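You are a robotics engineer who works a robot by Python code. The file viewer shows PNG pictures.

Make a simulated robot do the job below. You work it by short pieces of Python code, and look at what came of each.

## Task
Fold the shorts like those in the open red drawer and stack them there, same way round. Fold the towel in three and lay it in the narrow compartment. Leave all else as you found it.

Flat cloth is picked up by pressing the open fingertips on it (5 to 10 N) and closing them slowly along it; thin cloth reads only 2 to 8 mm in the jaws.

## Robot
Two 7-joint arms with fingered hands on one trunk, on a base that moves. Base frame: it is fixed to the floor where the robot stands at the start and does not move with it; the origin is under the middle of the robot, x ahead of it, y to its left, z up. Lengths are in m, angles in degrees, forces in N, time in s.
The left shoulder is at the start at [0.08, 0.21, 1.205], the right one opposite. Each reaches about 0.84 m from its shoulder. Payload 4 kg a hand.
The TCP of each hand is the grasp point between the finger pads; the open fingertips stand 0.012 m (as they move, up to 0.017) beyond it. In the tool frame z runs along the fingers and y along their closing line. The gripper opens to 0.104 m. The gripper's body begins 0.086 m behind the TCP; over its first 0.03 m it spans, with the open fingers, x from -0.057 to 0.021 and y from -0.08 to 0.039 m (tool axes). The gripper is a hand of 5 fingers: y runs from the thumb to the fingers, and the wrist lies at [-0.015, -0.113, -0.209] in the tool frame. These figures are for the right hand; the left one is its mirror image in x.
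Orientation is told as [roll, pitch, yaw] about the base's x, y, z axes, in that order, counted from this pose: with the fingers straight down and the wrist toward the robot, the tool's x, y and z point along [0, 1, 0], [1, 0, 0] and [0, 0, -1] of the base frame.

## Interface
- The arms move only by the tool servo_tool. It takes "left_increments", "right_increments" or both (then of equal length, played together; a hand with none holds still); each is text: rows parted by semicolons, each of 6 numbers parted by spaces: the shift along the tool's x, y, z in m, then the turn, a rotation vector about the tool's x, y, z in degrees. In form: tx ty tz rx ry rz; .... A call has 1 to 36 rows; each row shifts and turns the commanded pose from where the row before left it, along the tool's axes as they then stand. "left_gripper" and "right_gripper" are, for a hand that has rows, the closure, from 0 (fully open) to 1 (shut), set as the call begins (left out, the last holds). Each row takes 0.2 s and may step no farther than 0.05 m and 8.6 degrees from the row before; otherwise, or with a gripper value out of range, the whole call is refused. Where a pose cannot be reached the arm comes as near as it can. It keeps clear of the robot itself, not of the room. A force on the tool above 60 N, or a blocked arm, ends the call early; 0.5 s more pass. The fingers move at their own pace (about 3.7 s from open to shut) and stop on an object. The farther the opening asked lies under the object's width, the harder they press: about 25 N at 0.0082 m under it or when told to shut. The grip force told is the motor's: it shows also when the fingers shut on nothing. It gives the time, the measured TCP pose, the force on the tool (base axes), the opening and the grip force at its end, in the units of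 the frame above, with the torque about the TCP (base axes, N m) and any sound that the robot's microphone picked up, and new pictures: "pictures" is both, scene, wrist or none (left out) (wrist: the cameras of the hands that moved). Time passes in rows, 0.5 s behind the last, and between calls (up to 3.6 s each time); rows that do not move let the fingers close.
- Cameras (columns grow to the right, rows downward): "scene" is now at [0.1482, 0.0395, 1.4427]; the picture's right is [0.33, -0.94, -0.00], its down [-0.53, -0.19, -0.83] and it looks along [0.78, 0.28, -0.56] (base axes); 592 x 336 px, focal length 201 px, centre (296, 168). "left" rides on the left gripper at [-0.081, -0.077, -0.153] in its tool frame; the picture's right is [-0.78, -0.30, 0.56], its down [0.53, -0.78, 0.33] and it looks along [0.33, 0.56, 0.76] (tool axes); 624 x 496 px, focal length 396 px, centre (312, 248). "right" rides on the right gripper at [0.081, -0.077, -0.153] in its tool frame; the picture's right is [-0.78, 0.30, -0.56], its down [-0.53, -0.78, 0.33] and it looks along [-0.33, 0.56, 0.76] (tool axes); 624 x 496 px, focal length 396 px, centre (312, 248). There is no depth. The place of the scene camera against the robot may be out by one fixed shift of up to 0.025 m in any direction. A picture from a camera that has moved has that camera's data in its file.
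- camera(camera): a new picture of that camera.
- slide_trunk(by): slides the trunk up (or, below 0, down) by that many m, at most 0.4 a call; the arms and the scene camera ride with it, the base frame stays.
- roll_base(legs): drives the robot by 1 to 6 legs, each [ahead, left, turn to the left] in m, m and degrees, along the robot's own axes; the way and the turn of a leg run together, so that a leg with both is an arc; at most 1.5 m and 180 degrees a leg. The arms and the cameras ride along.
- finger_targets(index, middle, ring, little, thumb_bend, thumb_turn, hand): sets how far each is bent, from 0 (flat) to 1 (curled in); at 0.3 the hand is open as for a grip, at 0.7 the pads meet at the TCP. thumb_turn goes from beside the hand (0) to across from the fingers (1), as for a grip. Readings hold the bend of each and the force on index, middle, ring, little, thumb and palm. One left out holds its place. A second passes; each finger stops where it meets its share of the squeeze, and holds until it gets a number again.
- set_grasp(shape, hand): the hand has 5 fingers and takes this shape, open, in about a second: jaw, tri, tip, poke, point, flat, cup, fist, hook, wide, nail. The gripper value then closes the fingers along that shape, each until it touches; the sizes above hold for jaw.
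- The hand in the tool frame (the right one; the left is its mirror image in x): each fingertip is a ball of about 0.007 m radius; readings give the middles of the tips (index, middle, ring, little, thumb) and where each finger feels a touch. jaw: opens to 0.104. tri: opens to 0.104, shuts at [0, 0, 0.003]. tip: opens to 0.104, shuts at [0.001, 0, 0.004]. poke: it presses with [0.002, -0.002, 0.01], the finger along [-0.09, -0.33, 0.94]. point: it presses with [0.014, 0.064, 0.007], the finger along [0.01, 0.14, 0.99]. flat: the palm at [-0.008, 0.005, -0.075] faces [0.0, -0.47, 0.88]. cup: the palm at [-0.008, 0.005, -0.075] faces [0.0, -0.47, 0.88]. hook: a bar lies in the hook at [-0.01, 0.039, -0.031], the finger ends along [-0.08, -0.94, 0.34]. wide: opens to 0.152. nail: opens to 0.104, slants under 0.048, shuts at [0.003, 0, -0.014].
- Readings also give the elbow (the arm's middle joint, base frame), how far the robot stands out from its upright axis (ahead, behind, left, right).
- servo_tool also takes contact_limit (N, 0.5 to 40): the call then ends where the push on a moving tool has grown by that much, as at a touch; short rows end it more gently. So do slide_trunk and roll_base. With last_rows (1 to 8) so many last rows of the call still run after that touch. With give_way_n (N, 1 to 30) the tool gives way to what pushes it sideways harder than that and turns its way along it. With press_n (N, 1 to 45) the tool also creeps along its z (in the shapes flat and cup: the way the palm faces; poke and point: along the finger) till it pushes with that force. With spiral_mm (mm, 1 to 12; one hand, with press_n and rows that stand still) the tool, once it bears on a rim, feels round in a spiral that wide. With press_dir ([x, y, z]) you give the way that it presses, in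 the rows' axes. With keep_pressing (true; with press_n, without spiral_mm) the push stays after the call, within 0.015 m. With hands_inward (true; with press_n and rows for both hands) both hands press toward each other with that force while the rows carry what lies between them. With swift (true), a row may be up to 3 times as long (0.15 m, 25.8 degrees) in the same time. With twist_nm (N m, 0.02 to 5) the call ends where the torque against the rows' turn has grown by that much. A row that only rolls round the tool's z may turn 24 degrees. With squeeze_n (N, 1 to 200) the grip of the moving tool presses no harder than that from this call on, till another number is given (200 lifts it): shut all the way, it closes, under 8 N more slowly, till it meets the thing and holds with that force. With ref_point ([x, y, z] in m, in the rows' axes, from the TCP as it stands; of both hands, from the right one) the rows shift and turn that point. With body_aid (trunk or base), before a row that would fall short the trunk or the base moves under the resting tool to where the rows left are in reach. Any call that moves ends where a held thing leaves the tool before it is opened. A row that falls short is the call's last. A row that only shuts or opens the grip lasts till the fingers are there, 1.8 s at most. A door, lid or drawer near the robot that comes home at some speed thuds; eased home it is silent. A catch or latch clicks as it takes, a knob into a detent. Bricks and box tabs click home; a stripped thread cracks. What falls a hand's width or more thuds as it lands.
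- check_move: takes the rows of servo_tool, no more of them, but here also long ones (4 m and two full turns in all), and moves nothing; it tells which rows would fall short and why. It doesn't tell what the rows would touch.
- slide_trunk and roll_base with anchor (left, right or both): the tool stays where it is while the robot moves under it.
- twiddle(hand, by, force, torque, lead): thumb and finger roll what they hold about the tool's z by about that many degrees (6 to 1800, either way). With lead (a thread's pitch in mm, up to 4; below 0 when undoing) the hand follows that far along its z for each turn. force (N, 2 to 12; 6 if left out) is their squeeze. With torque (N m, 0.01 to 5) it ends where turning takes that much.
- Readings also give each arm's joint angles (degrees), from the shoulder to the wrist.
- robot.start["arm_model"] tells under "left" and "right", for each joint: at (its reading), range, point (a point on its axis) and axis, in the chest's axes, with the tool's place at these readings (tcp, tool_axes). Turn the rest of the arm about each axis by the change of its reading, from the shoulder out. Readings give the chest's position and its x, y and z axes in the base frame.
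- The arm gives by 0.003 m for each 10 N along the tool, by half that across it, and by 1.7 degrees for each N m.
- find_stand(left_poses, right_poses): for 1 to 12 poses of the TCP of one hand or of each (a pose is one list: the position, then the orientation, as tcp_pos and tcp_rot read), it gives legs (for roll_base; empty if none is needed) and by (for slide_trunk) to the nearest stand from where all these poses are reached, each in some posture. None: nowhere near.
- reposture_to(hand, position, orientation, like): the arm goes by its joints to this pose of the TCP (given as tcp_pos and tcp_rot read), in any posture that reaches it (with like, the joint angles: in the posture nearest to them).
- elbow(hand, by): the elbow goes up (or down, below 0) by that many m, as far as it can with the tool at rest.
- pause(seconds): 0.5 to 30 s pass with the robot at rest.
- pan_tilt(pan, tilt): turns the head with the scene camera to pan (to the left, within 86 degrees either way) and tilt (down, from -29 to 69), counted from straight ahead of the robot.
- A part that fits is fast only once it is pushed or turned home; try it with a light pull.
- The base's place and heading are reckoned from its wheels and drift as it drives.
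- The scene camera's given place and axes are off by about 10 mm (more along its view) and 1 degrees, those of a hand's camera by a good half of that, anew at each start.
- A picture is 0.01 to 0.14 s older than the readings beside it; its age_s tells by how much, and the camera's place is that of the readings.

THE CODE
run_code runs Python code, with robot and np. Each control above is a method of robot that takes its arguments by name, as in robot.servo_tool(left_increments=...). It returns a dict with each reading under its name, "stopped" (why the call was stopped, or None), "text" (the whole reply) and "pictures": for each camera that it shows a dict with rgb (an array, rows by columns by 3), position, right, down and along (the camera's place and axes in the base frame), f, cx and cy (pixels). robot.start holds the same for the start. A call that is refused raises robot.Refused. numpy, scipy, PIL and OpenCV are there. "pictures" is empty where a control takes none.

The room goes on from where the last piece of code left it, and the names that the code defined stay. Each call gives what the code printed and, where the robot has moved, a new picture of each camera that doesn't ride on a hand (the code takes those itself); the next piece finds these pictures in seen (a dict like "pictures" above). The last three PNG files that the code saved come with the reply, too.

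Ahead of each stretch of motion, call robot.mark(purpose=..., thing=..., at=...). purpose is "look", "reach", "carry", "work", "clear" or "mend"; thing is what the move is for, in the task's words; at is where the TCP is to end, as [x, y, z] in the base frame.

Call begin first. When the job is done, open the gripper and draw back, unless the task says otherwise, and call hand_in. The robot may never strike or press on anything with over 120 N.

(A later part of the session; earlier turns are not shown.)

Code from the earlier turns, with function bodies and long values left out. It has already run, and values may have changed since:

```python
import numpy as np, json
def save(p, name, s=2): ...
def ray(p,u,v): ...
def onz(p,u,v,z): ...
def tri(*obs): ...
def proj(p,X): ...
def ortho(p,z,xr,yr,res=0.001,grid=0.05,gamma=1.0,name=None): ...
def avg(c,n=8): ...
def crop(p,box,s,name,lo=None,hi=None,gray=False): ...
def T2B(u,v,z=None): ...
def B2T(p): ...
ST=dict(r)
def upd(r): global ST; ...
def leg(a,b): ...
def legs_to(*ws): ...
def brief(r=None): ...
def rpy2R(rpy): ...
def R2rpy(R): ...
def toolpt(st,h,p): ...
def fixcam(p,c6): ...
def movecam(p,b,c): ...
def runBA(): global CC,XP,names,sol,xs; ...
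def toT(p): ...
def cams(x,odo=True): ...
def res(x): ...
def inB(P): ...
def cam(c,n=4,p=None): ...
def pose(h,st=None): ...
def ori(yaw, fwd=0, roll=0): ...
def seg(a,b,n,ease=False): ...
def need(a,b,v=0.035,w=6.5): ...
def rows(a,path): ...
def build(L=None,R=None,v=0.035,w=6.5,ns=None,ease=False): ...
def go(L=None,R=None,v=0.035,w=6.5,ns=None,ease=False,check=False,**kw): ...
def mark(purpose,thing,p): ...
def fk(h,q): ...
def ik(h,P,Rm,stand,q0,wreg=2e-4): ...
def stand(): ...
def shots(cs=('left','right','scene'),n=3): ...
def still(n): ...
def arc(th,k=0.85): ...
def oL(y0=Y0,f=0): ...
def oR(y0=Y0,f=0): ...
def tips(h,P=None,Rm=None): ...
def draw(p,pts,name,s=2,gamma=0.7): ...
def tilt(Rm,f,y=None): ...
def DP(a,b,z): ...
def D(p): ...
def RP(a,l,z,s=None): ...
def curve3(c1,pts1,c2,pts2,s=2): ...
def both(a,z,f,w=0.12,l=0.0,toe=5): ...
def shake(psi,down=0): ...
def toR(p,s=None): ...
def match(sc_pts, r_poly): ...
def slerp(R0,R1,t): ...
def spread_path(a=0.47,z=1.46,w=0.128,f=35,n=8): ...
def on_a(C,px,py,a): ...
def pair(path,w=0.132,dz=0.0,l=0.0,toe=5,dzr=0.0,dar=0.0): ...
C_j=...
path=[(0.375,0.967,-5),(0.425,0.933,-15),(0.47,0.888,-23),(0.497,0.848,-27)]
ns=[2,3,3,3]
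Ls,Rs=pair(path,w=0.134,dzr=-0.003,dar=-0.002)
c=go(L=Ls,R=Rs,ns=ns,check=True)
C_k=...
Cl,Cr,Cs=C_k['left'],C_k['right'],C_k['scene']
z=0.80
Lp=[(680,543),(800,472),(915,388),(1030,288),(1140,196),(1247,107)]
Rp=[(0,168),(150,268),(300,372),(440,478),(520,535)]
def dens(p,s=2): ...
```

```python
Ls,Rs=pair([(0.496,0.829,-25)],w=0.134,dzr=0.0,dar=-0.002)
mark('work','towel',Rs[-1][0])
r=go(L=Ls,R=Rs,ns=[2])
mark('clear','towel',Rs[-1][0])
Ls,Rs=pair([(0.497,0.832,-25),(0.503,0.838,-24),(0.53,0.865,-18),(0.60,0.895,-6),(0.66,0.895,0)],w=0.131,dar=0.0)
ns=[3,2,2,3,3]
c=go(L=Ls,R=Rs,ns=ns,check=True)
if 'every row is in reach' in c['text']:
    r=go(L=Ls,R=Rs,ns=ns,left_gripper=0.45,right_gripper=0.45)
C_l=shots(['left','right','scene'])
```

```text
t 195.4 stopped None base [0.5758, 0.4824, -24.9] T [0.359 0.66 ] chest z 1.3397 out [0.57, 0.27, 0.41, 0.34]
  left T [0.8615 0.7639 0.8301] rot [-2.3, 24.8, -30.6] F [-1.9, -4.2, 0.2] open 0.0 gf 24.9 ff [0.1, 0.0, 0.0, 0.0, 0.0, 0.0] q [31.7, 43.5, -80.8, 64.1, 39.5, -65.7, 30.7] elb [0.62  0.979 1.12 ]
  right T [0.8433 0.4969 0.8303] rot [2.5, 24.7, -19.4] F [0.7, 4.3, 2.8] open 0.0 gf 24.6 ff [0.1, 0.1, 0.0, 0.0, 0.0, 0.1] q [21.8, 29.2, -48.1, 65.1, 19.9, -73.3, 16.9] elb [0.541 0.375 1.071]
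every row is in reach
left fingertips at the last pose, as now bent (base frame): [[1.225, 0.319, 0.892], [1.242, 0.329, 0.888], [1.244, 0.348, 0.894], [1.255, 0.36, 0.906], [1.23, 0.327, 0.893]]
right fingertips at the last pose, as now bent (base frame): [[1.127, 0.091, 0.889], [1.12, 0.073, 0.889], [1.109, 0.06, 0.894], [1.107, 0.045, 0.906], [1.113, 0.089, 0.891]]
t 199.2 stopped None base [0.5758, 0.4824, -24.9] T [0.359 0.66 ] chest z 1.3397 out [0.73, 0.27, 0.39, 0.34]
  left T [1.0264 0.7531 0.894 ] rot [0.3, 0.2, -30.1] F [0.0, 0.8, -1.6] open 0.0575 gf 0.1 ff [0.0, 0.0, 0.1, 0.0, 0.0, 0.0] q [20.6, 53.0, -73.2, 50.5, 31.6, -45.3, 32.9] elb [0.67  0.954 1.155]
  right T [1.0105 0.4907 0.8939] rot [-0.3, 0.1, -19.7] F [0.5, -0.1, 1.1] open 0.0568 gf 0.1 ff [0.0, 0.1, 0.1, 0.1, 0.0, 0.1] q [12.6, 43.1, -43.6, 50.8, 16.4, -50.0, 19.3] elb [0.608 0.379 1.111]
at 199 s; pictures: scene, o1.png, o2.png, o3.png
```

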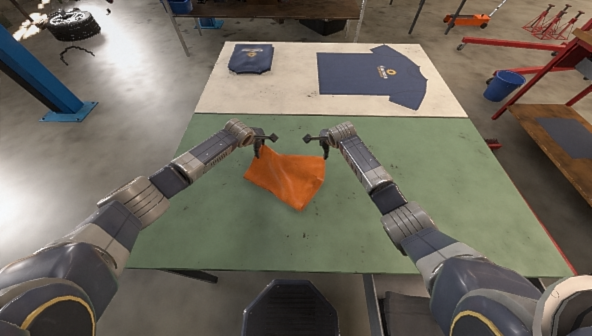

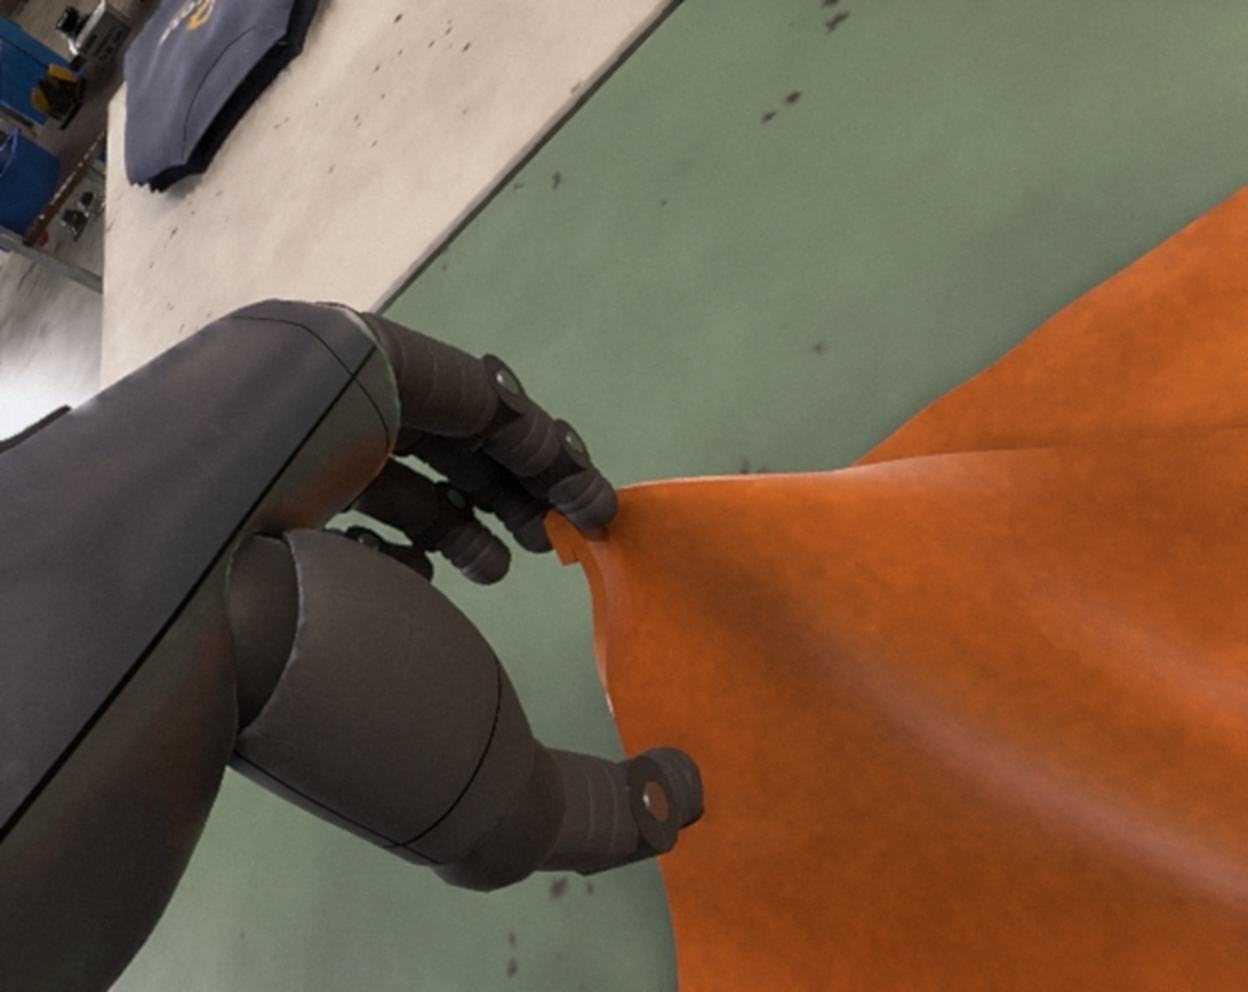

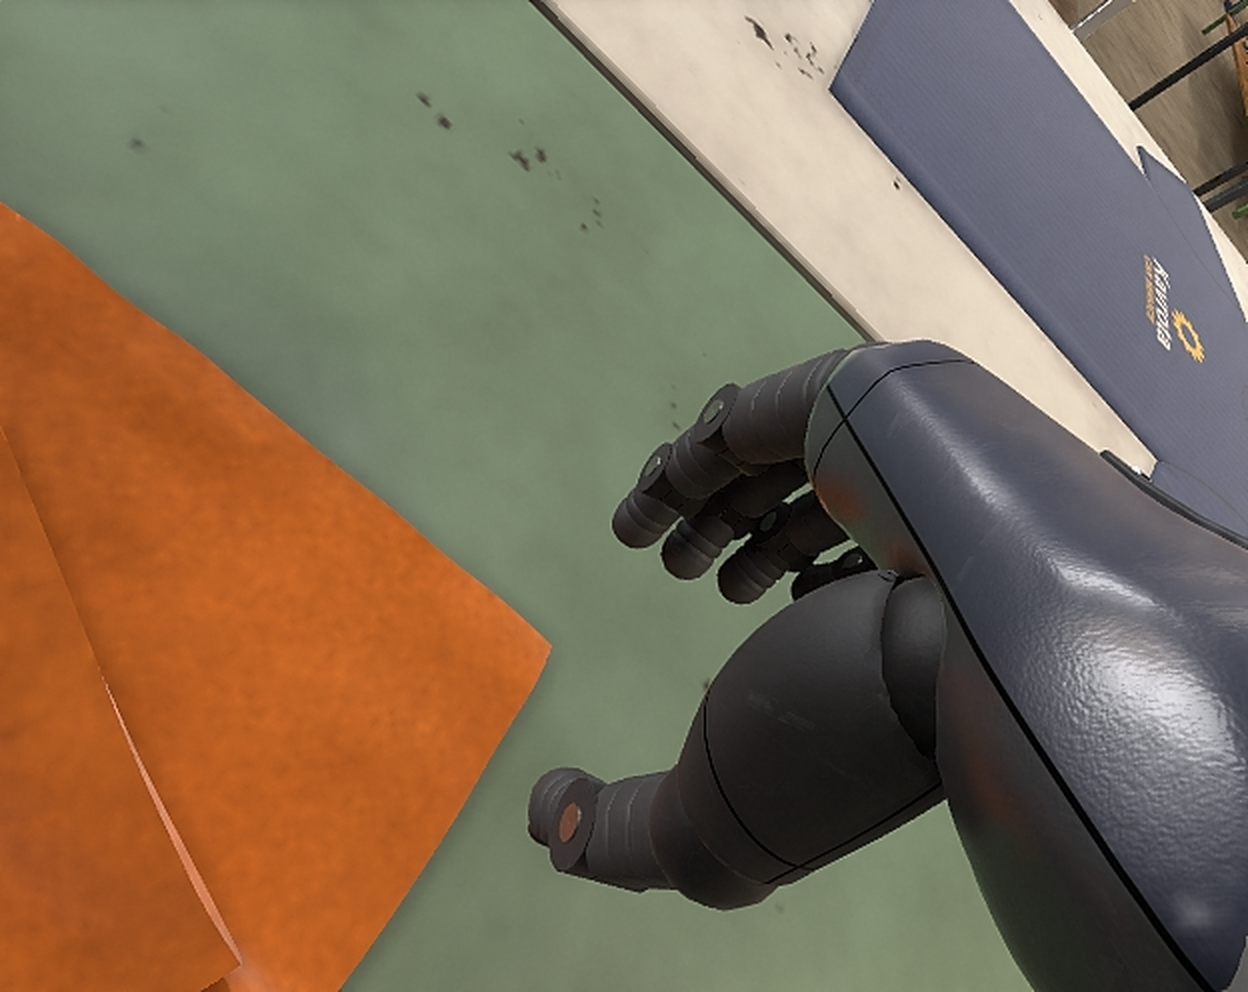

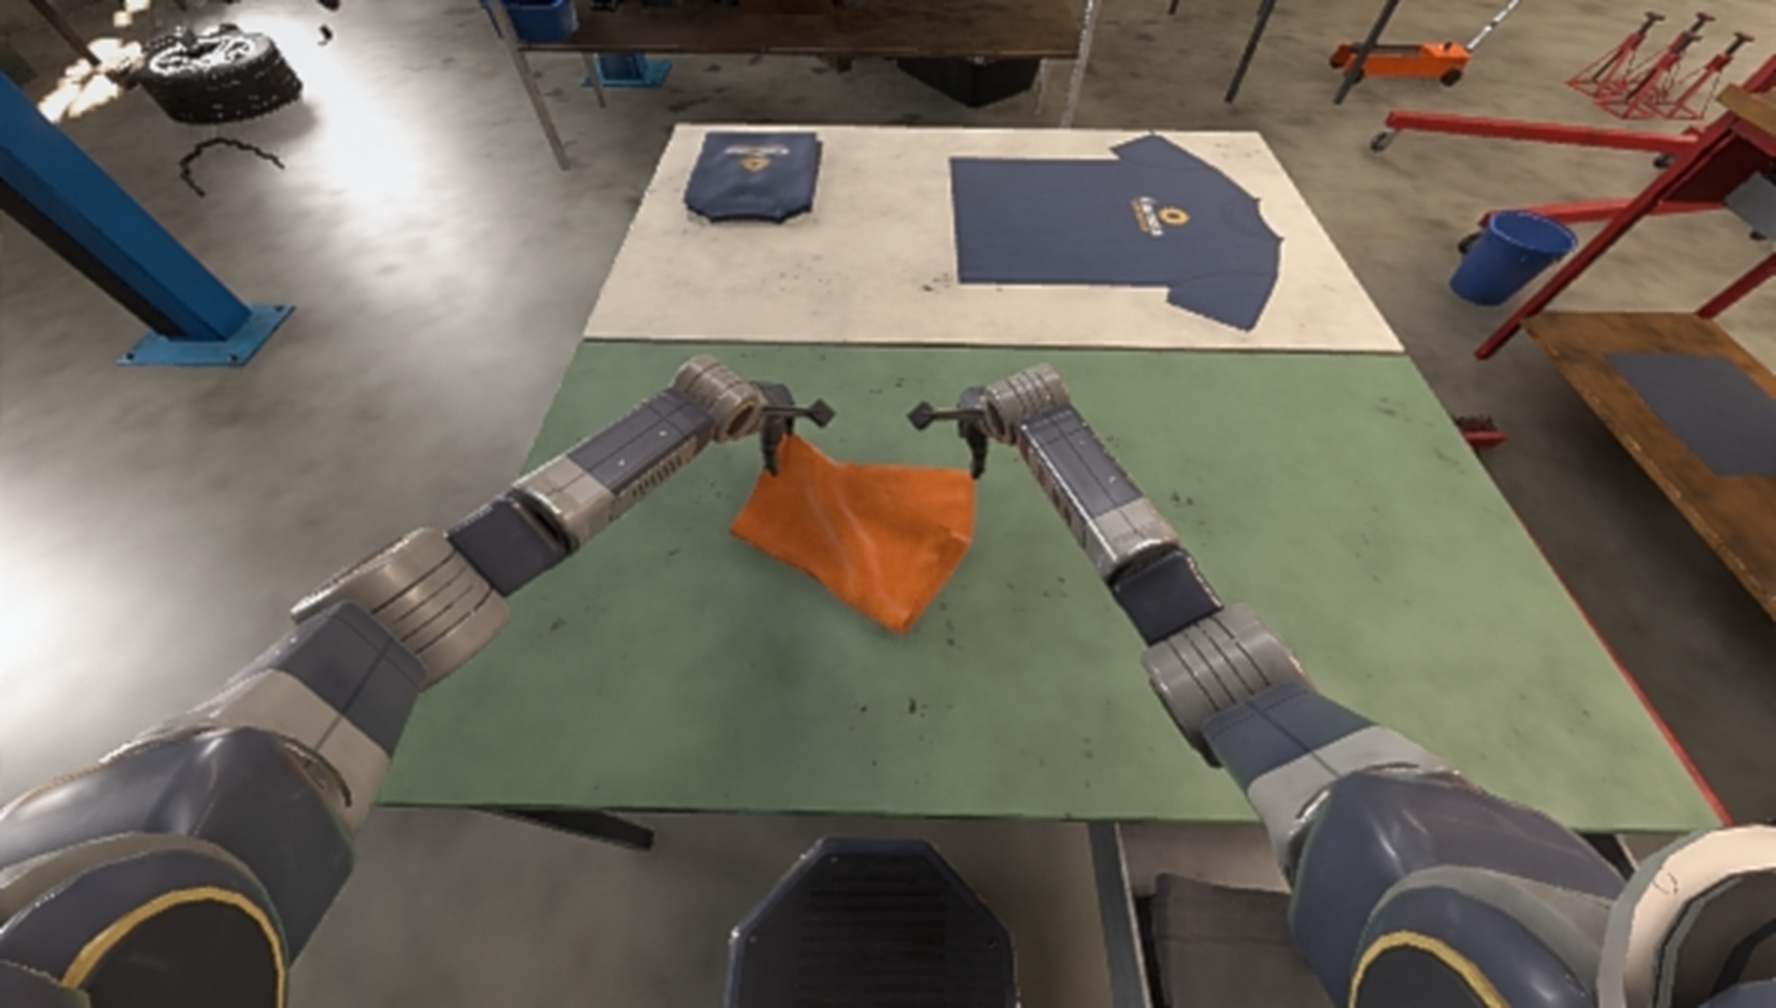

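```python
Cs=cam('scene',8); Cl=cam('left',3)
ortho(Cs,0.805,(0.68,1.14),(0.42,0.92),res=0.0005,name='o1.png')
crop(Cl,(240,200,360,320),8,'o2.png',lo=0,hi=200)
crop(Cs,(235,130,340,220),10,'o3.png')
print(ST['left_bend'],ST['left_fingertips'],ST['left_finger forces'])
```

```text
[0.49, 0.47, 0.48, 0.48, 0.48, 1.0] [[-0.0065, 0.0333, 0.0041], [0.0107, 0.0384, 0.0041], [0.028, 0.0354, 0.0002], [0.0431, 0.0375, -0.0112], [-0.0004, -0.0375, 0.0024]] [0.0, 0.0, 0.1, 0.0, 0.0, 0.0]
at 199 s; pictures: o1.png, o2.png, o3.png
```

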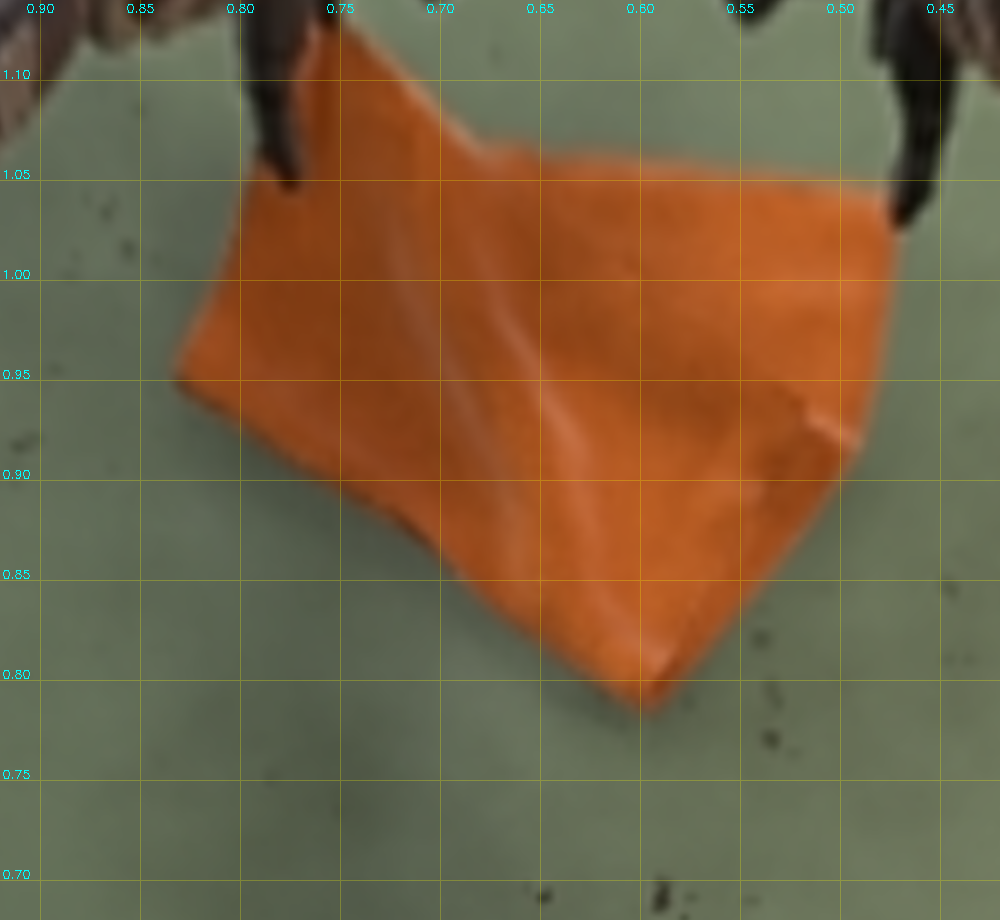

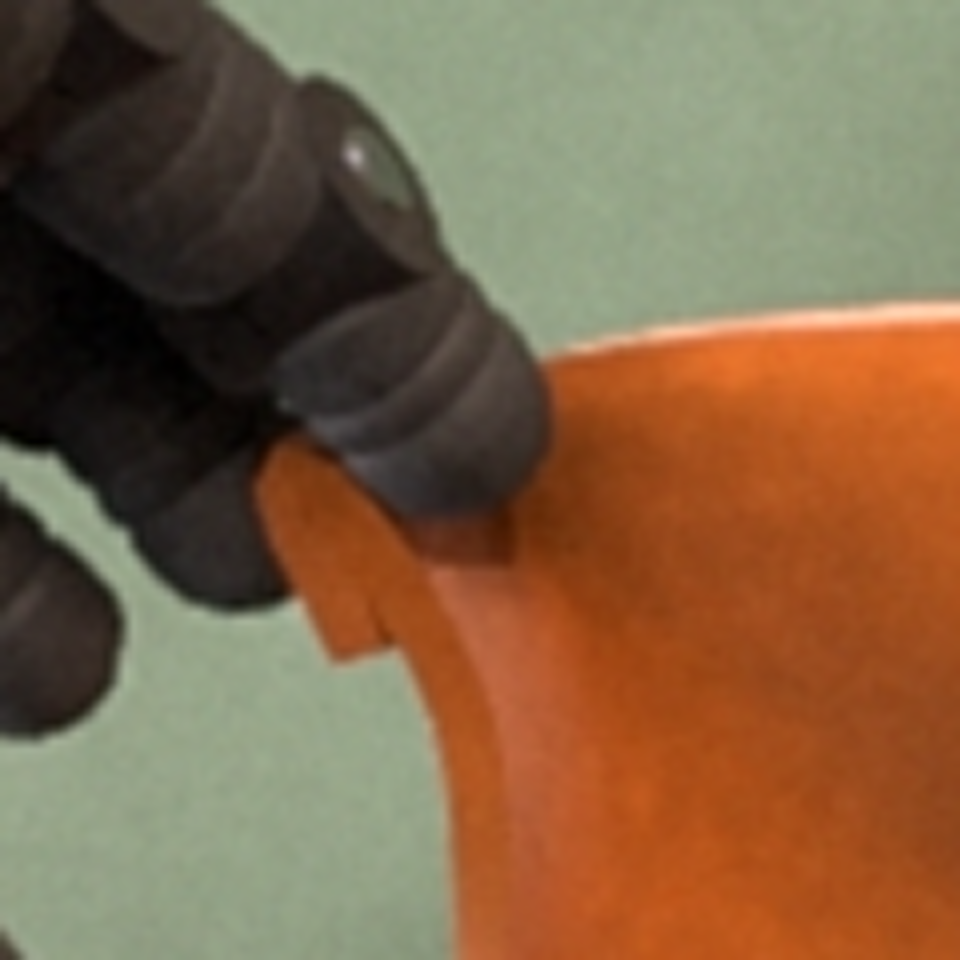

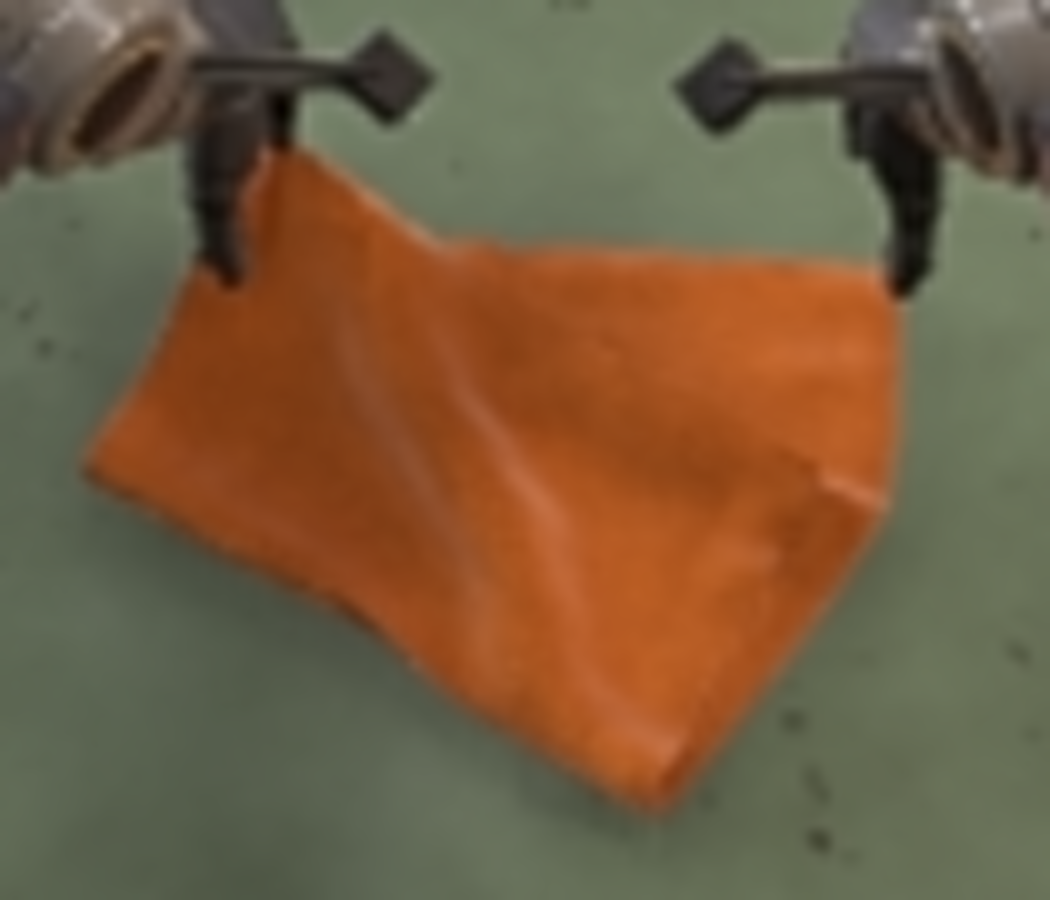

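```python
hd=stand()[2]
Lp=[(RP(0.60,0.14,0.96),ori(hd-5,0)),(RP(0.50,0.145,0.995),ori(hd-5,0)),(RP(0.41,0.15,0.95),ori(hd-5,0)),(RP(0.36,0.15,0.865),ori(hd-5,0))]
ns=[3,3,3,4]
c=go(L=Lp,ns=ns,check=True)
if 'every row is in reach' in c['text']:
    mark('mend','towel',Lp[-1][0])
    r=go(L=Lp,ns=ns)
    r=upd(robot.finger_targets(hand='left',index=0.55,middle=0.3,ring=0.3,little=0.3)); brief()
    C_m=shots(['left','right','scene'])
```

```text
every row is in reach
left fingertips at the last pose, as now bent (base frame): [[0.993, 0.443, 0.86], [1.005, 0.456, 0.86], [1.011, 0.472, 0.864], [1.02, 0.484, 0.876], [0.934, 0.484, 0.861]]
t 203.1 stopped None base [0.5758, 0.4824, -24.9] T [0.359 0.66 ] chest z 1.3392 out [0.73, 0.27, 0.49, 0.34]
  left T [0.7289 0.787  0.864 ] rot [-0.2, -0.2, -29.7] F [-0.7, 1.0, -1.1] open 0.0571 gf 0.1 ff [0.0, 0.0, 0.1, 0.0, 0.0, 0.1] q [87.7, 40.1, -138.9, 108.8, -7.4, -55.3, 61.7] elb [0.458 1.07  1.12 ]
  right T [1.0105 0.4909 0.8939] rot [-0.3, 0.1, -19.7] F [-0.1, 1.2, 0.5] open 0.0568 gf 0.0 ff [0.0, 0.0, 0.0, 0.0, 0.0, 0.0] q [12.5, 43.3, -43.6, 50.4, 16.6, -49.9, 19.2] elb [0.609 0.38  1.111]
t 204.0 stopped None base [0.5758, 0.4824, -24.9] T [0.359 0.66 ] chest z 1.3392 out [0.73, 0.27, 0.49, 0.34]
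  left T [0.729  0.7873 0.8645] rot [-0.2, -0.3, -29.8] F [-0.8, 1.0, -1.2] open 0.0486 gf 0.0 ff [0.0, 0.1, 0.1, 0.1, 0.0, 0.0] q [87.7, 40.2, -138.9, 108.9, -7.3, -55.3, 61.6] elb [0.457 1.071 1.12 ]
  right T [1.0104 0.4909 0.894 ] rot [-0.3, 0.1, -19.7] F [-0.3, 1.2, 0.5] open 0.0568 gf 0.2 ff [0.1, 0.1, 0.1, 0.0, 0.1, 0.1] q [12.5, 43.3, -43.6, 50.4, 16.6, -49.9, 19.2] elb [0.609 0.38  1.111]
at 204 s; pictures: scene, o1.png, o2.png, o3.png
```

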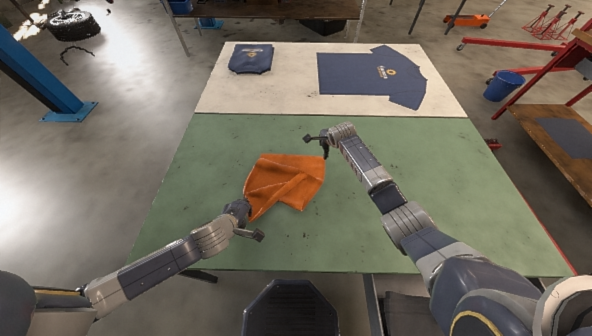

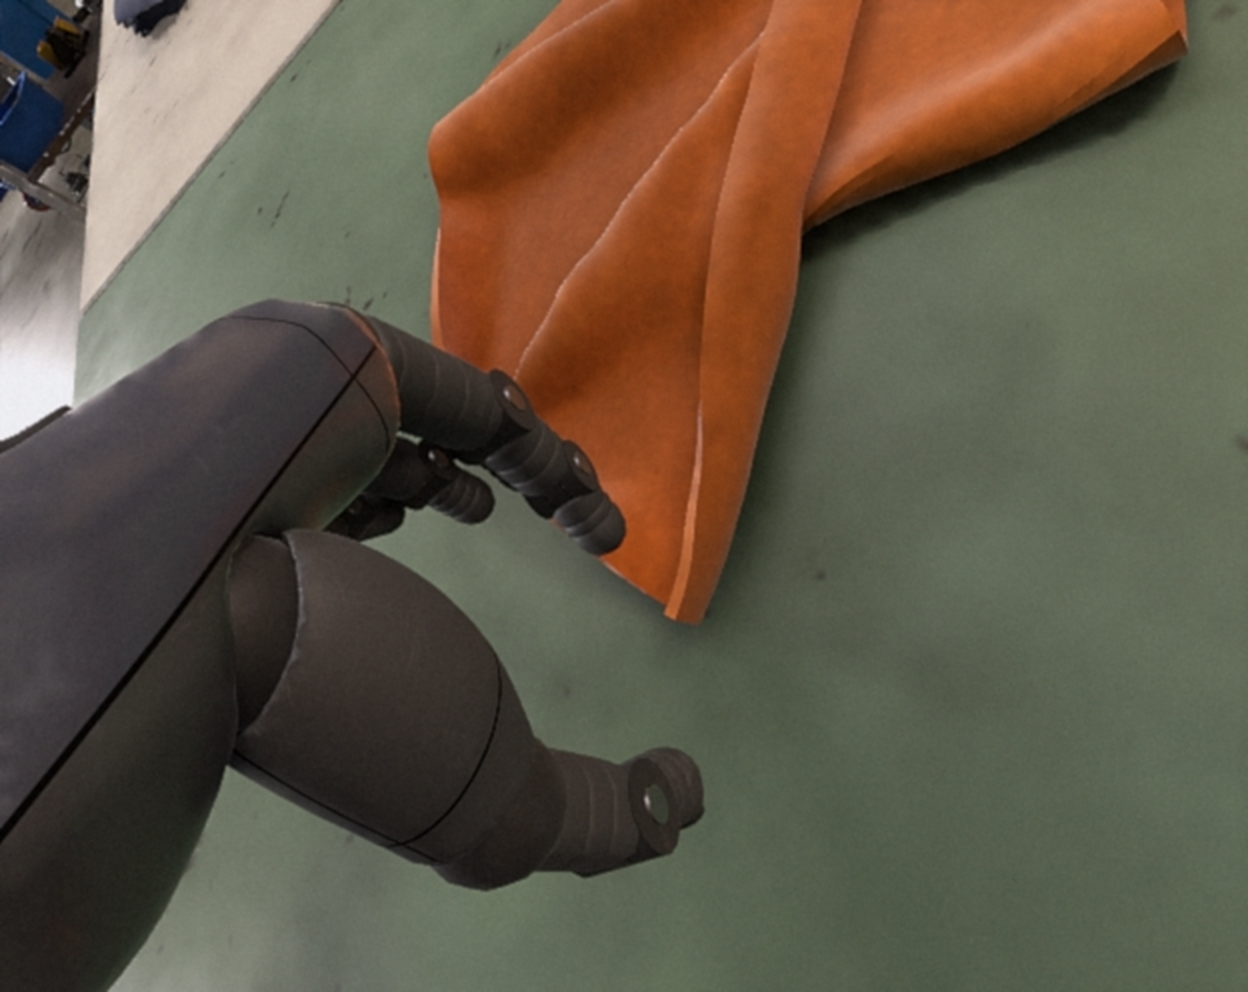

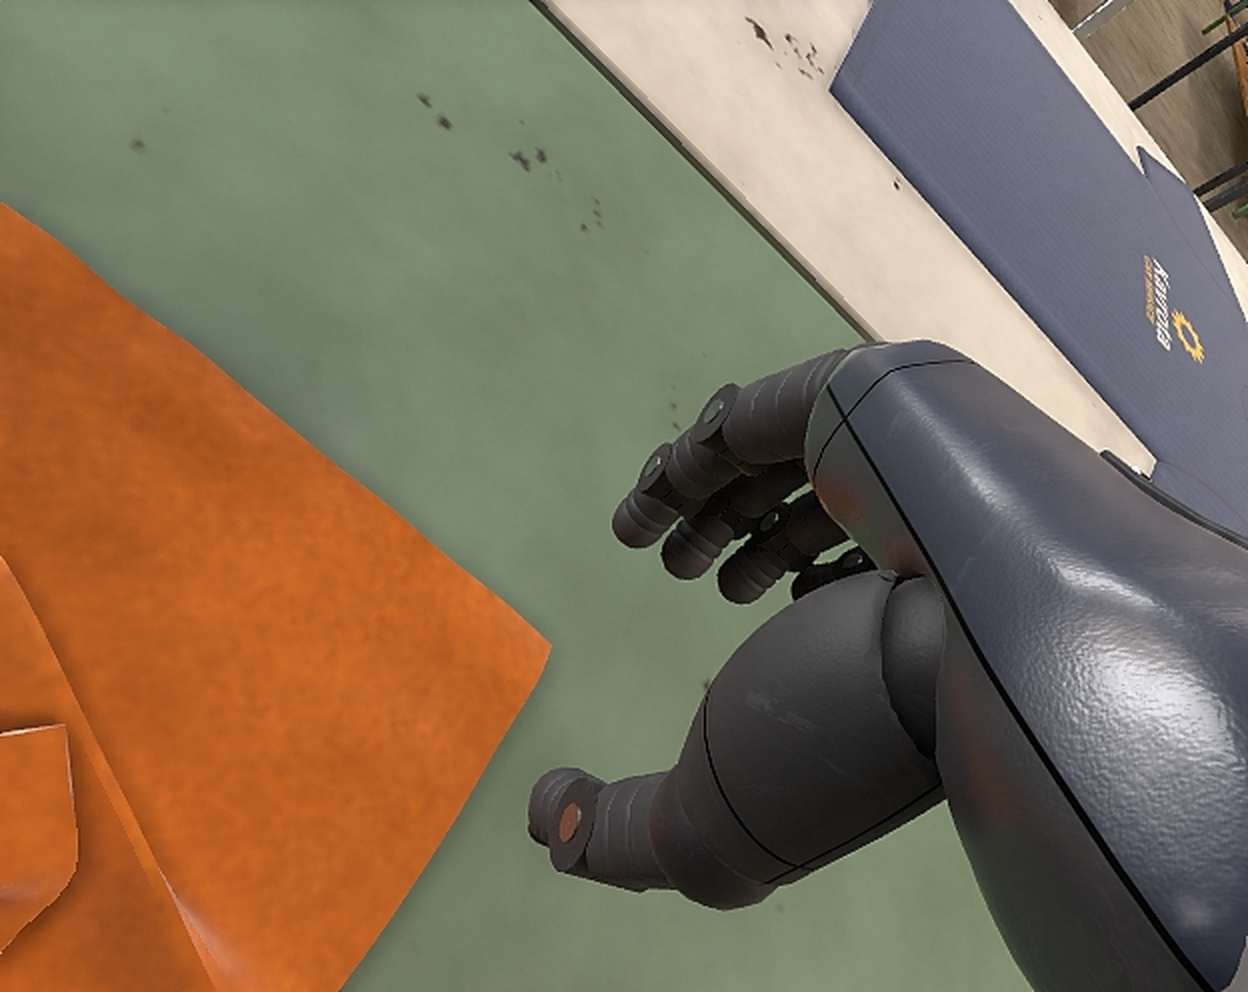

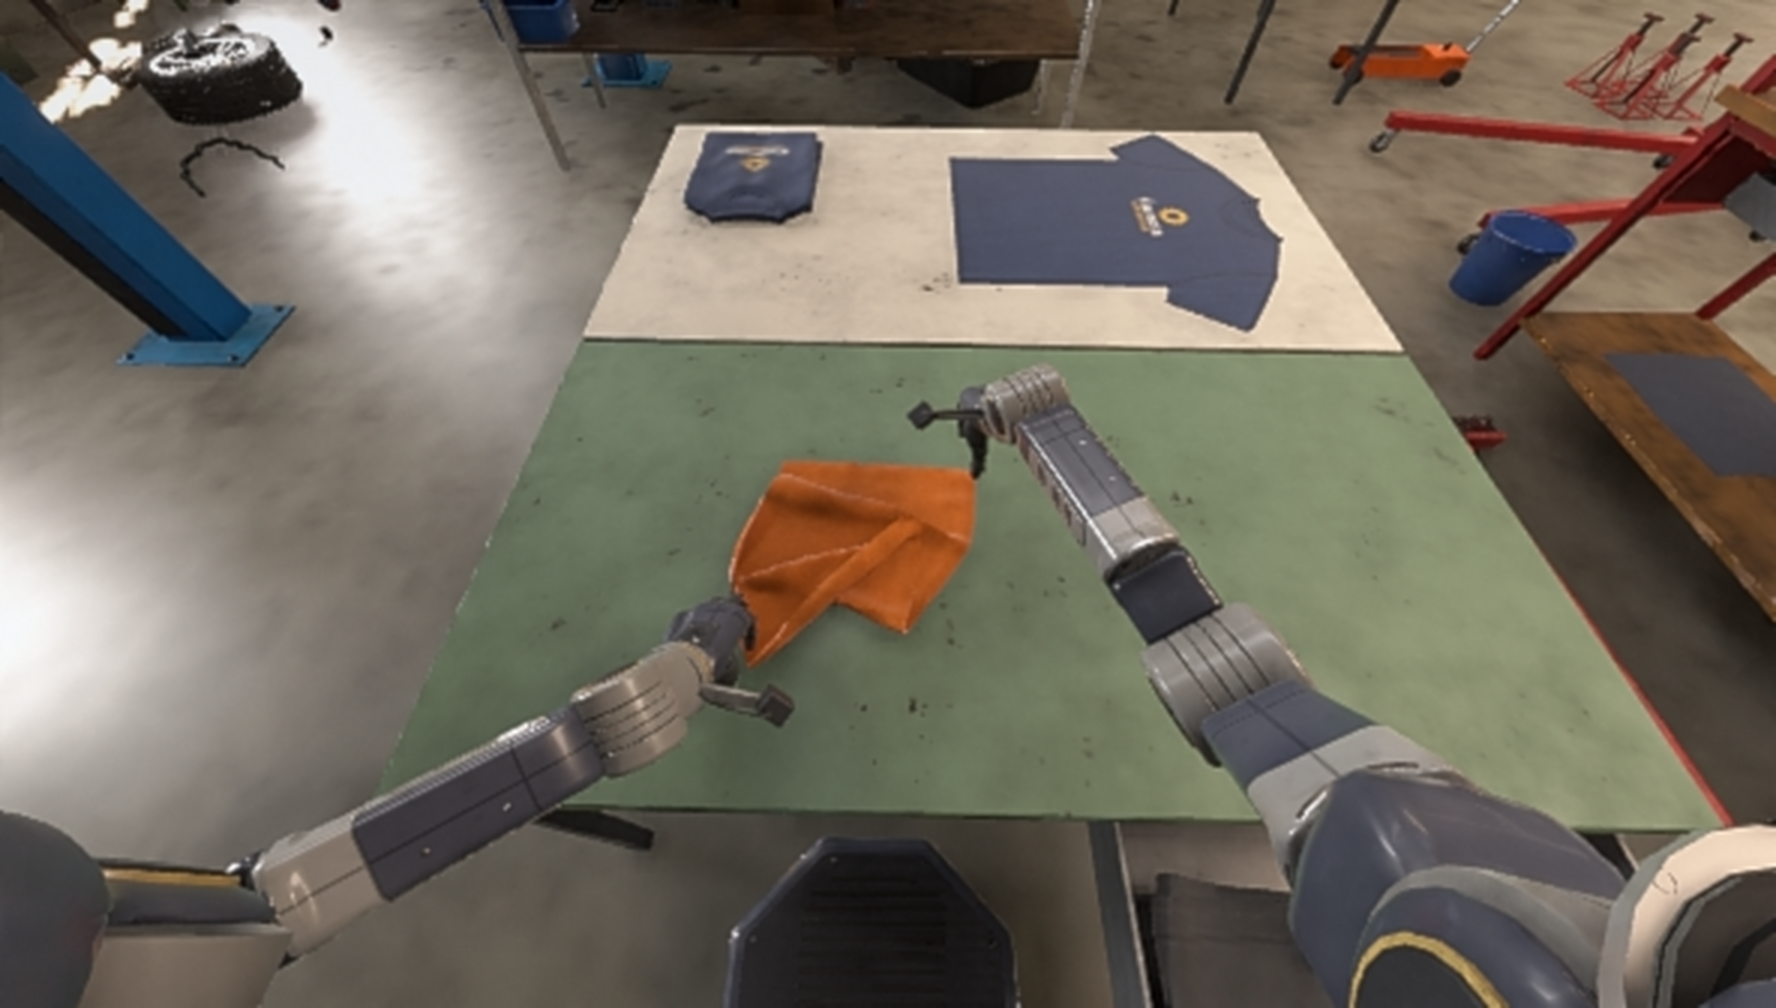

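```python
print(toR(onz(C_m['scene'],783/3,462/3,0.80)), toR(onz(C_m['scene'],779/3,475/3,0.81)), toR(onz(C_m['right'],552/2,648/2,0.80)))
Lp=[(RP(0.40,0.148,0.895),ori(hd-5,0)),(RP(0.58,0.135,0.91),ori(hd-5,0)),(RP(0.675,0.128,0.895),ori(hd-5,0))]
ns=[2,5,3]
c=go(L=Lp,ns=ns,check=True)
if 'every row is in reach' in c['text']:
    mark('mend','towel',Lp[-1][0])
    r=go(L=Lp,ns=ns,left_gripper=0.6)
    C_n=shots(['left','scene'])
    crop(C_n['scene'],(235,130,340,230),10,'o2.png')
```

```text
[0.709 0.147 0.8  ] [0.677 0.148 0.81 ] [ 0.695 -0.15   0.8  ]
every row is in reach
left fingertips at the last pose, as now bent (base frame): [[1.261, 0.296, 0.89], [1.298, 0.294, 0.89], [1.306, 0.31, 0.894], [1.312, 0.324, 0.913], [1.21, 0.333, 0.891]]
t 206.6 stopped None base [0.5758, 0.4824, -24.9] T [0.359 0.66 ] chest z 1.3397 out [0.74, 0.27, 0.38, 0.34]
  left T [1.0404 0.7474 0.8947] rot [-0.2, 0.1, -29.9] F [0.1, 0.4, -1.1] open 0.0422 gf 0.1 ff [0.0, 0.1, 0.0, 0.0, 0.1, 0.0] q [17.5, 56.0, -75.1, 45.2, 36.1, -42.7, 33.1] elb [0.684 0.944 1.168]
  right T [1.0101 0.4908 0.8943] rot [-0.3, 0.0, -19.7] F [0.3, -0.5, 0.4] open 0.0568 gf 0.0 ff [0.1, 0.0, 0.0, 0.0, 0.1, 0.0] q [12.7, 43.1, -43.7, 50.9, 16.4, -50.0, 19.3] elb [0.608 0.379 1.111]
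at 207 s; pictures: scene, o1.png, o2.png
```

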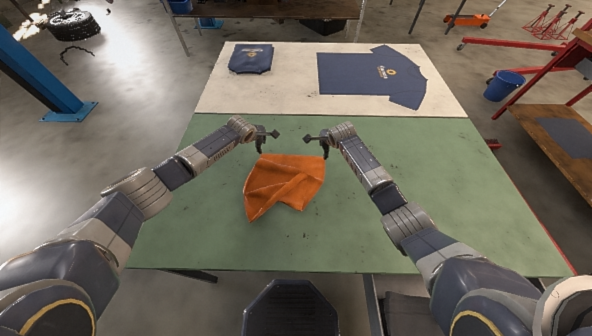

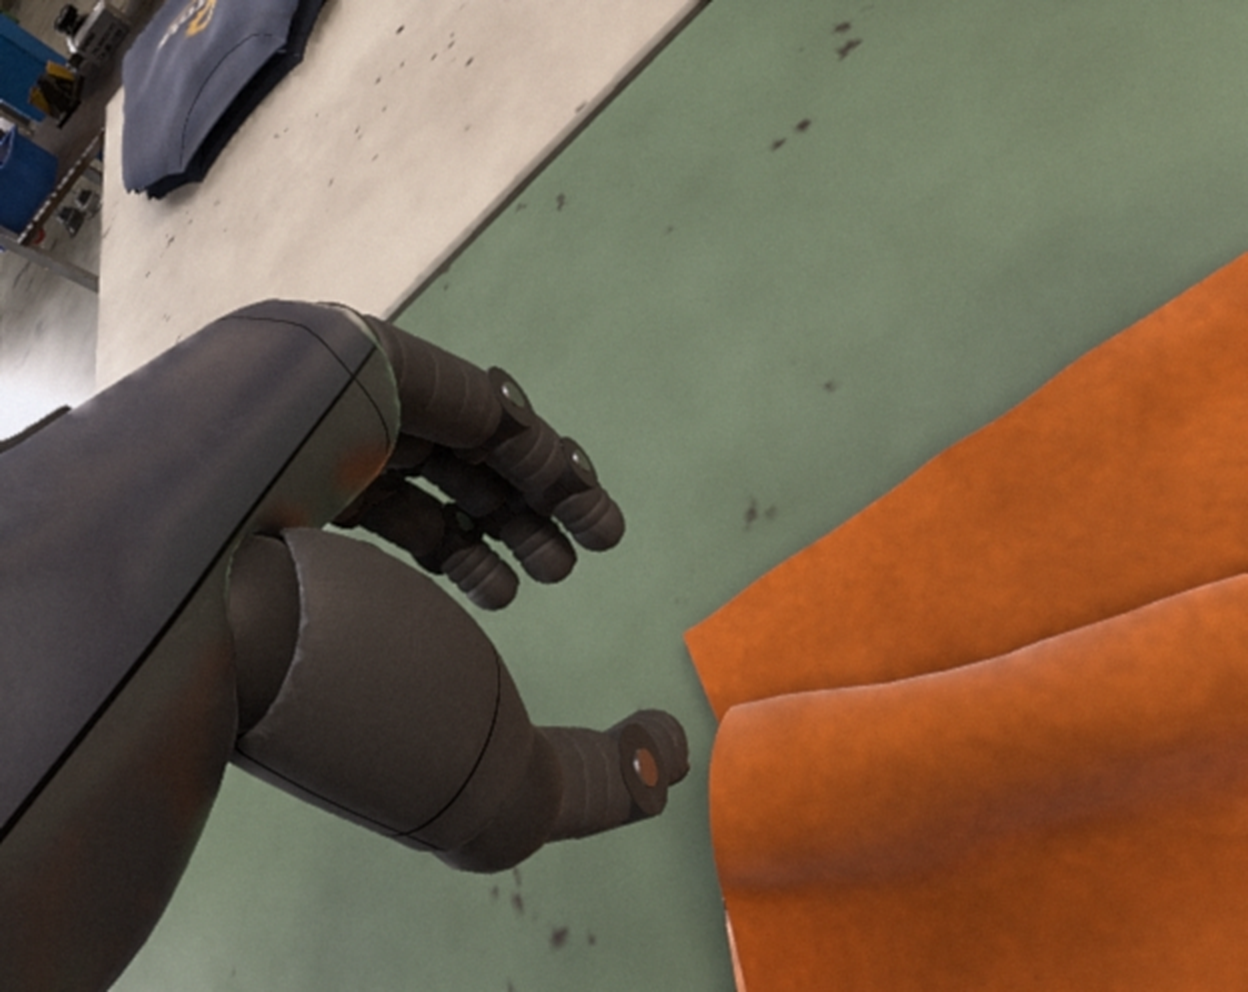

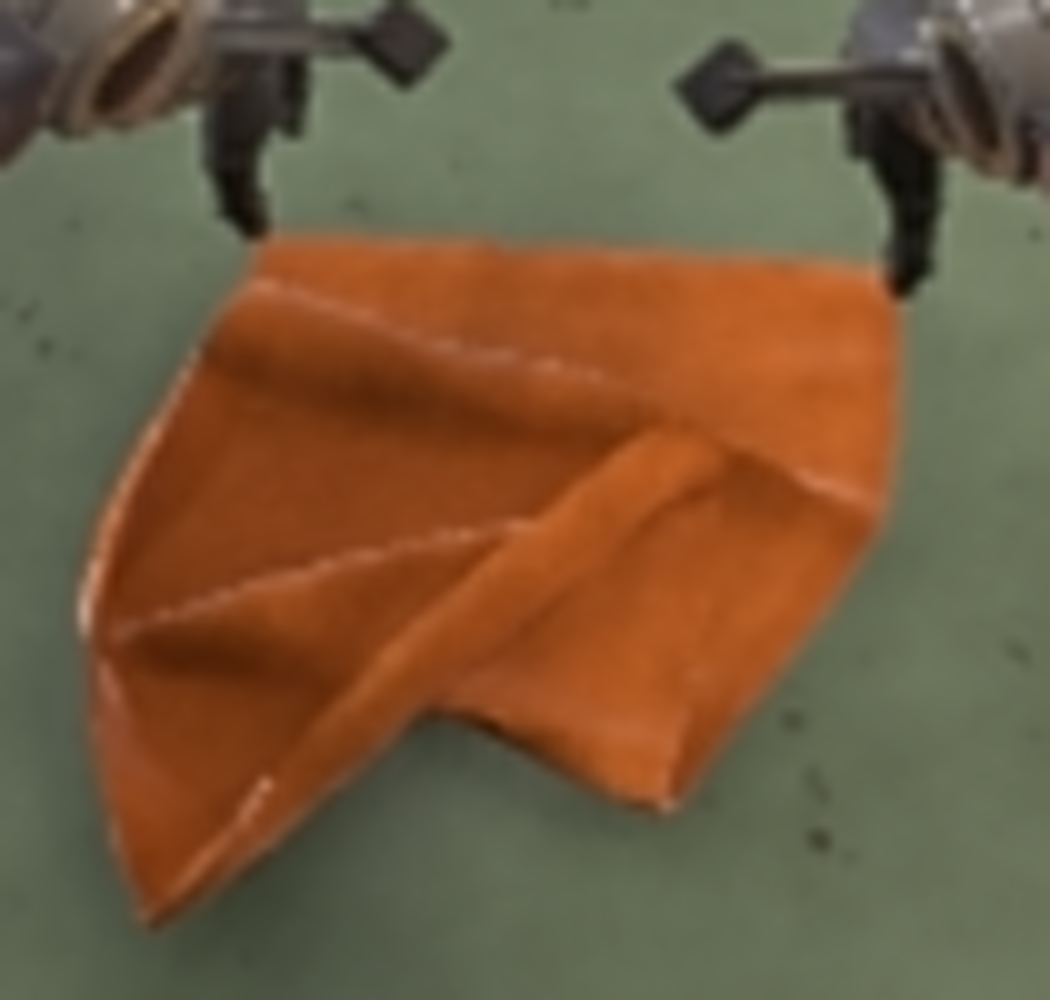

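```python
Cl=C_n['left']; Cs=C_n['scene']
print('D',toR(onz(Cl,685/2,635/2,0.80)))
for x,y in [(940,455),(1100,345),(1247,252)]: print('edge',toR(onz(Cl,x/2,y/2,0.80)))
for x,y in [(728,708),(800,692),(890,682),(1000,657),(1100,622),(1247,572)]:
    print('pleat',[toR(onz(Cl,x/2,y/2,z)) for z in (0.80,0.815,0.825)])
print(tri((Cl,728/2,708/2),(Cs,235+25.2,130+28.3)), toR(tri((Cl,728/2,708/2),(Cs,235+25.2,130+28.3))[0]))
Ls,Rs=pair([(0.70,0.81,0)],w=0.118)
c=go(L=Ls,R=Rs,ns=[3],check=True)
```

```text
D [0.708 0.147 0.8  ]
edge [0.706 0.044 0.8  ]
edge [ 0.704 -0.01   0.8  ]
edge [ 0.701 -0.052  0.8  ]
pleat [array([0.678, 0.145, 0.8  ]), array([0.672, 0.14 , 0.815]), array([0.669, 0.136, 0.825])]
pleat [array([0.669, 0.121, 0.8  ]), array([0.664, 0.117, 0.815]), array([0.661, 0.114, 0.825])]
pleat [array([0.657, 0.096, 0.8  ]), array([0.652, 0.093, 0.815]), array([0.65 , 0.092, 0.825])]
pleat [array([0.646, 0.067, 0.8  ]), array([0.643, 0.066, 0.815]), array([0.64 , 0.065, 0.825])]
pleat [array([0.64 , 0.041, 0.8  ]), array([0.637, 0.042, 0.815]), array([0.635, 0.042, 0.825])]
pleat [array([0.632, 0.007, 0.8  ]), array([0.63 , 0.01 , 0.815]), array([0.628, 0.012, 0.825])]
(array([1.0408, 0.7627, 0.8118]), [0.0022, 0.0022]) [0.675 0.143 0.812]
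left hand would fall short: row 3 (row 3: joint 4 at its end (1 is at the shoulder); short by 0.007 m and 0.0 degrees; the last pose is in reach with the trunk moved by -0.15 m; with body_aid the robot looks for a place from which the rows are in reach)
right hand would fall short: row 3 (row 3: joint 4 at its end (1 is at the shoulder); short by 0.006 m and 0.0 degrees; the last pose is in reach with the trunk moved by -0.15 m; with body_aid the robot looks for a place from which the rows are in reach)
left fingertips at the last pose, as now bent (base frame): [[1.281, 0.277, 0.806], [1.29, 0.291, 0.806], [1.299, 0.305, 0.809], [1.308, 0.317, 0.822], [1.236, 0.309, 0.807]]
right fingertips at the last pose, as now bent (base frame): [[1.196, 0.074, 0.806], [1.191, 0.058, 0.806], [1.186, 0.042, 0.81], [1.183, 0.028, 0.822], [1.126, 0.093, 0.807]]
at 207 s; pictures: scene
```

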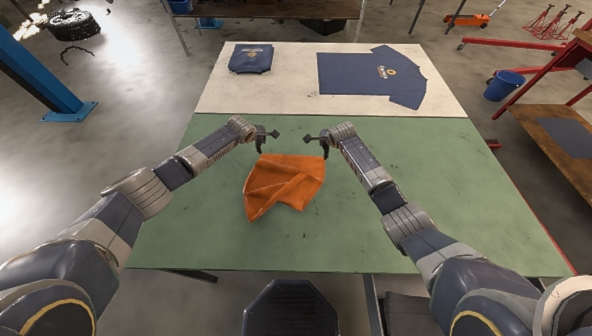

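```python
hd=stand()[2]
PLp=RP(0.701,0.113,0.893); PRp=RP(0.683,-0.118,0.893)
RLp=ori(hd-5,0); RRp=ori(hd+3,0)
c=go(L=[(PLp,RLp)],R=[(PRp,RRp)],ns=[3],check=True)
if 'every row is in reach' in c['text']:
    mark('mend','towel',RP(0.701,0.113,0.812))
    r=go(L=[(PLp,RLp)],R=[(PRp,RRp)],ns=[3],left_gripper=0.69,right_gripper=0.58)
    r=upd(robot.slide_trunk(by=-0.072)); brief()
    print([np.round(toR(t),3) for t in tips('left')]); print([np.round(toR(t),3) for t in tips('right')])
    C_o=shots(['left','right'])
```

```text
every row is in reach
left fingertips at the last pose, as now bent (base frame): [[1.279, 0.271, 0.889], [1.289, 0.285, 0.889], [1.298, 0.3, 0.892], [1.306, 0.312, 0.905], [1.235, 0.304, 0.889]]
right fingertips at the last pose, as now bent (base frame): [[1.181, 0.08, 0.889], [1.175, 0.064, 0.889], [1.169, 0.048, 0.893], [1.165, 0.035, 0.905], [1.111, 0.101, 0.89]]
t 208.4 stopped None base [0.5758, 0.4824, -24.9] T [0.359 0.66 ] chest z 1.3397 out [0.76, 0.27, 0.34, 0.32]
  left T [1.0647 0.7311 0.8928] rot [0.3, -0.2, -29.9] F [0.5, -1.1, -1.1] open 0.0309 gf 0.1 ff [0.0, 0.0, 0.0, 0.0, 0.0, 0.1] q [9.4, 58.9, -72.5, 33.7, 39.7, -39.2, 30.0] elb [0.7   0.911 1.18 ]
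  right T [1.0336 0.5013 0.8926] rot [0.2, -0.1, -21.9] F [0.6, 0.6, 0.5] open 0.0435 gf 0.0 ff [0.0, 0.0, 0.1, 0.0, 0.0, 0.0] q [7.4, 47.7, -42.2, 42.0, 16.5, -46.9, 22.9] elb [0.631 0.394 1.127]
t 209.9 stopped None base [0.5758, 0.4824, -24.9] T [0.359 0.66 ] chest z 1.2672 out [0.76, 0.27, 0.34, 0.33]
  left T [1.0655 0.731  0.8211] rot [0.3, -0.2, -29.8] F [0.5, 0.3, -1.9] open 0.0309 gf 0.1 ff [0.0, 0.1, 0.0, 0.1, 0.0, 0.1] q [9.5, 59.6, -74.4, 33.5, 41.2, -38.7, 30.7] elb [0.703 0.912 1.111]
  right T [1.0341 0.502  0.8211] rot [0.1, -0.1, -21.9] F [-0.5, 1.1, 0.8] open 0.0435 gf 0.1 ff [0.0, 0.0, 0.0, 0.0, 0.1, 0.0] q [7.9, 48.3, -44.4, 41.9, 17.6, -46.8, 23.8] elb [0.633 0.39  1.057]
[array([0.723, 0.105, 0.817]), array([0.726, 0.122, 0.817]), array([0.727, 0.139, 0.82 ]), array([0.73 , 0.154, 0.834]), array([0.678, 0.115, 0.818])]
[array([ 0.712, -0.11 ,  0.816]), array([ 0.713, -0.128,  0.817]), array([ 0.715, -0.143,  0.821]), array([ 0.718, -0.158,  0.833]), array([ 0.653, -0.12 ,  0.818])]
at 210 s; pictures: scene, o1.png, o2.png
```

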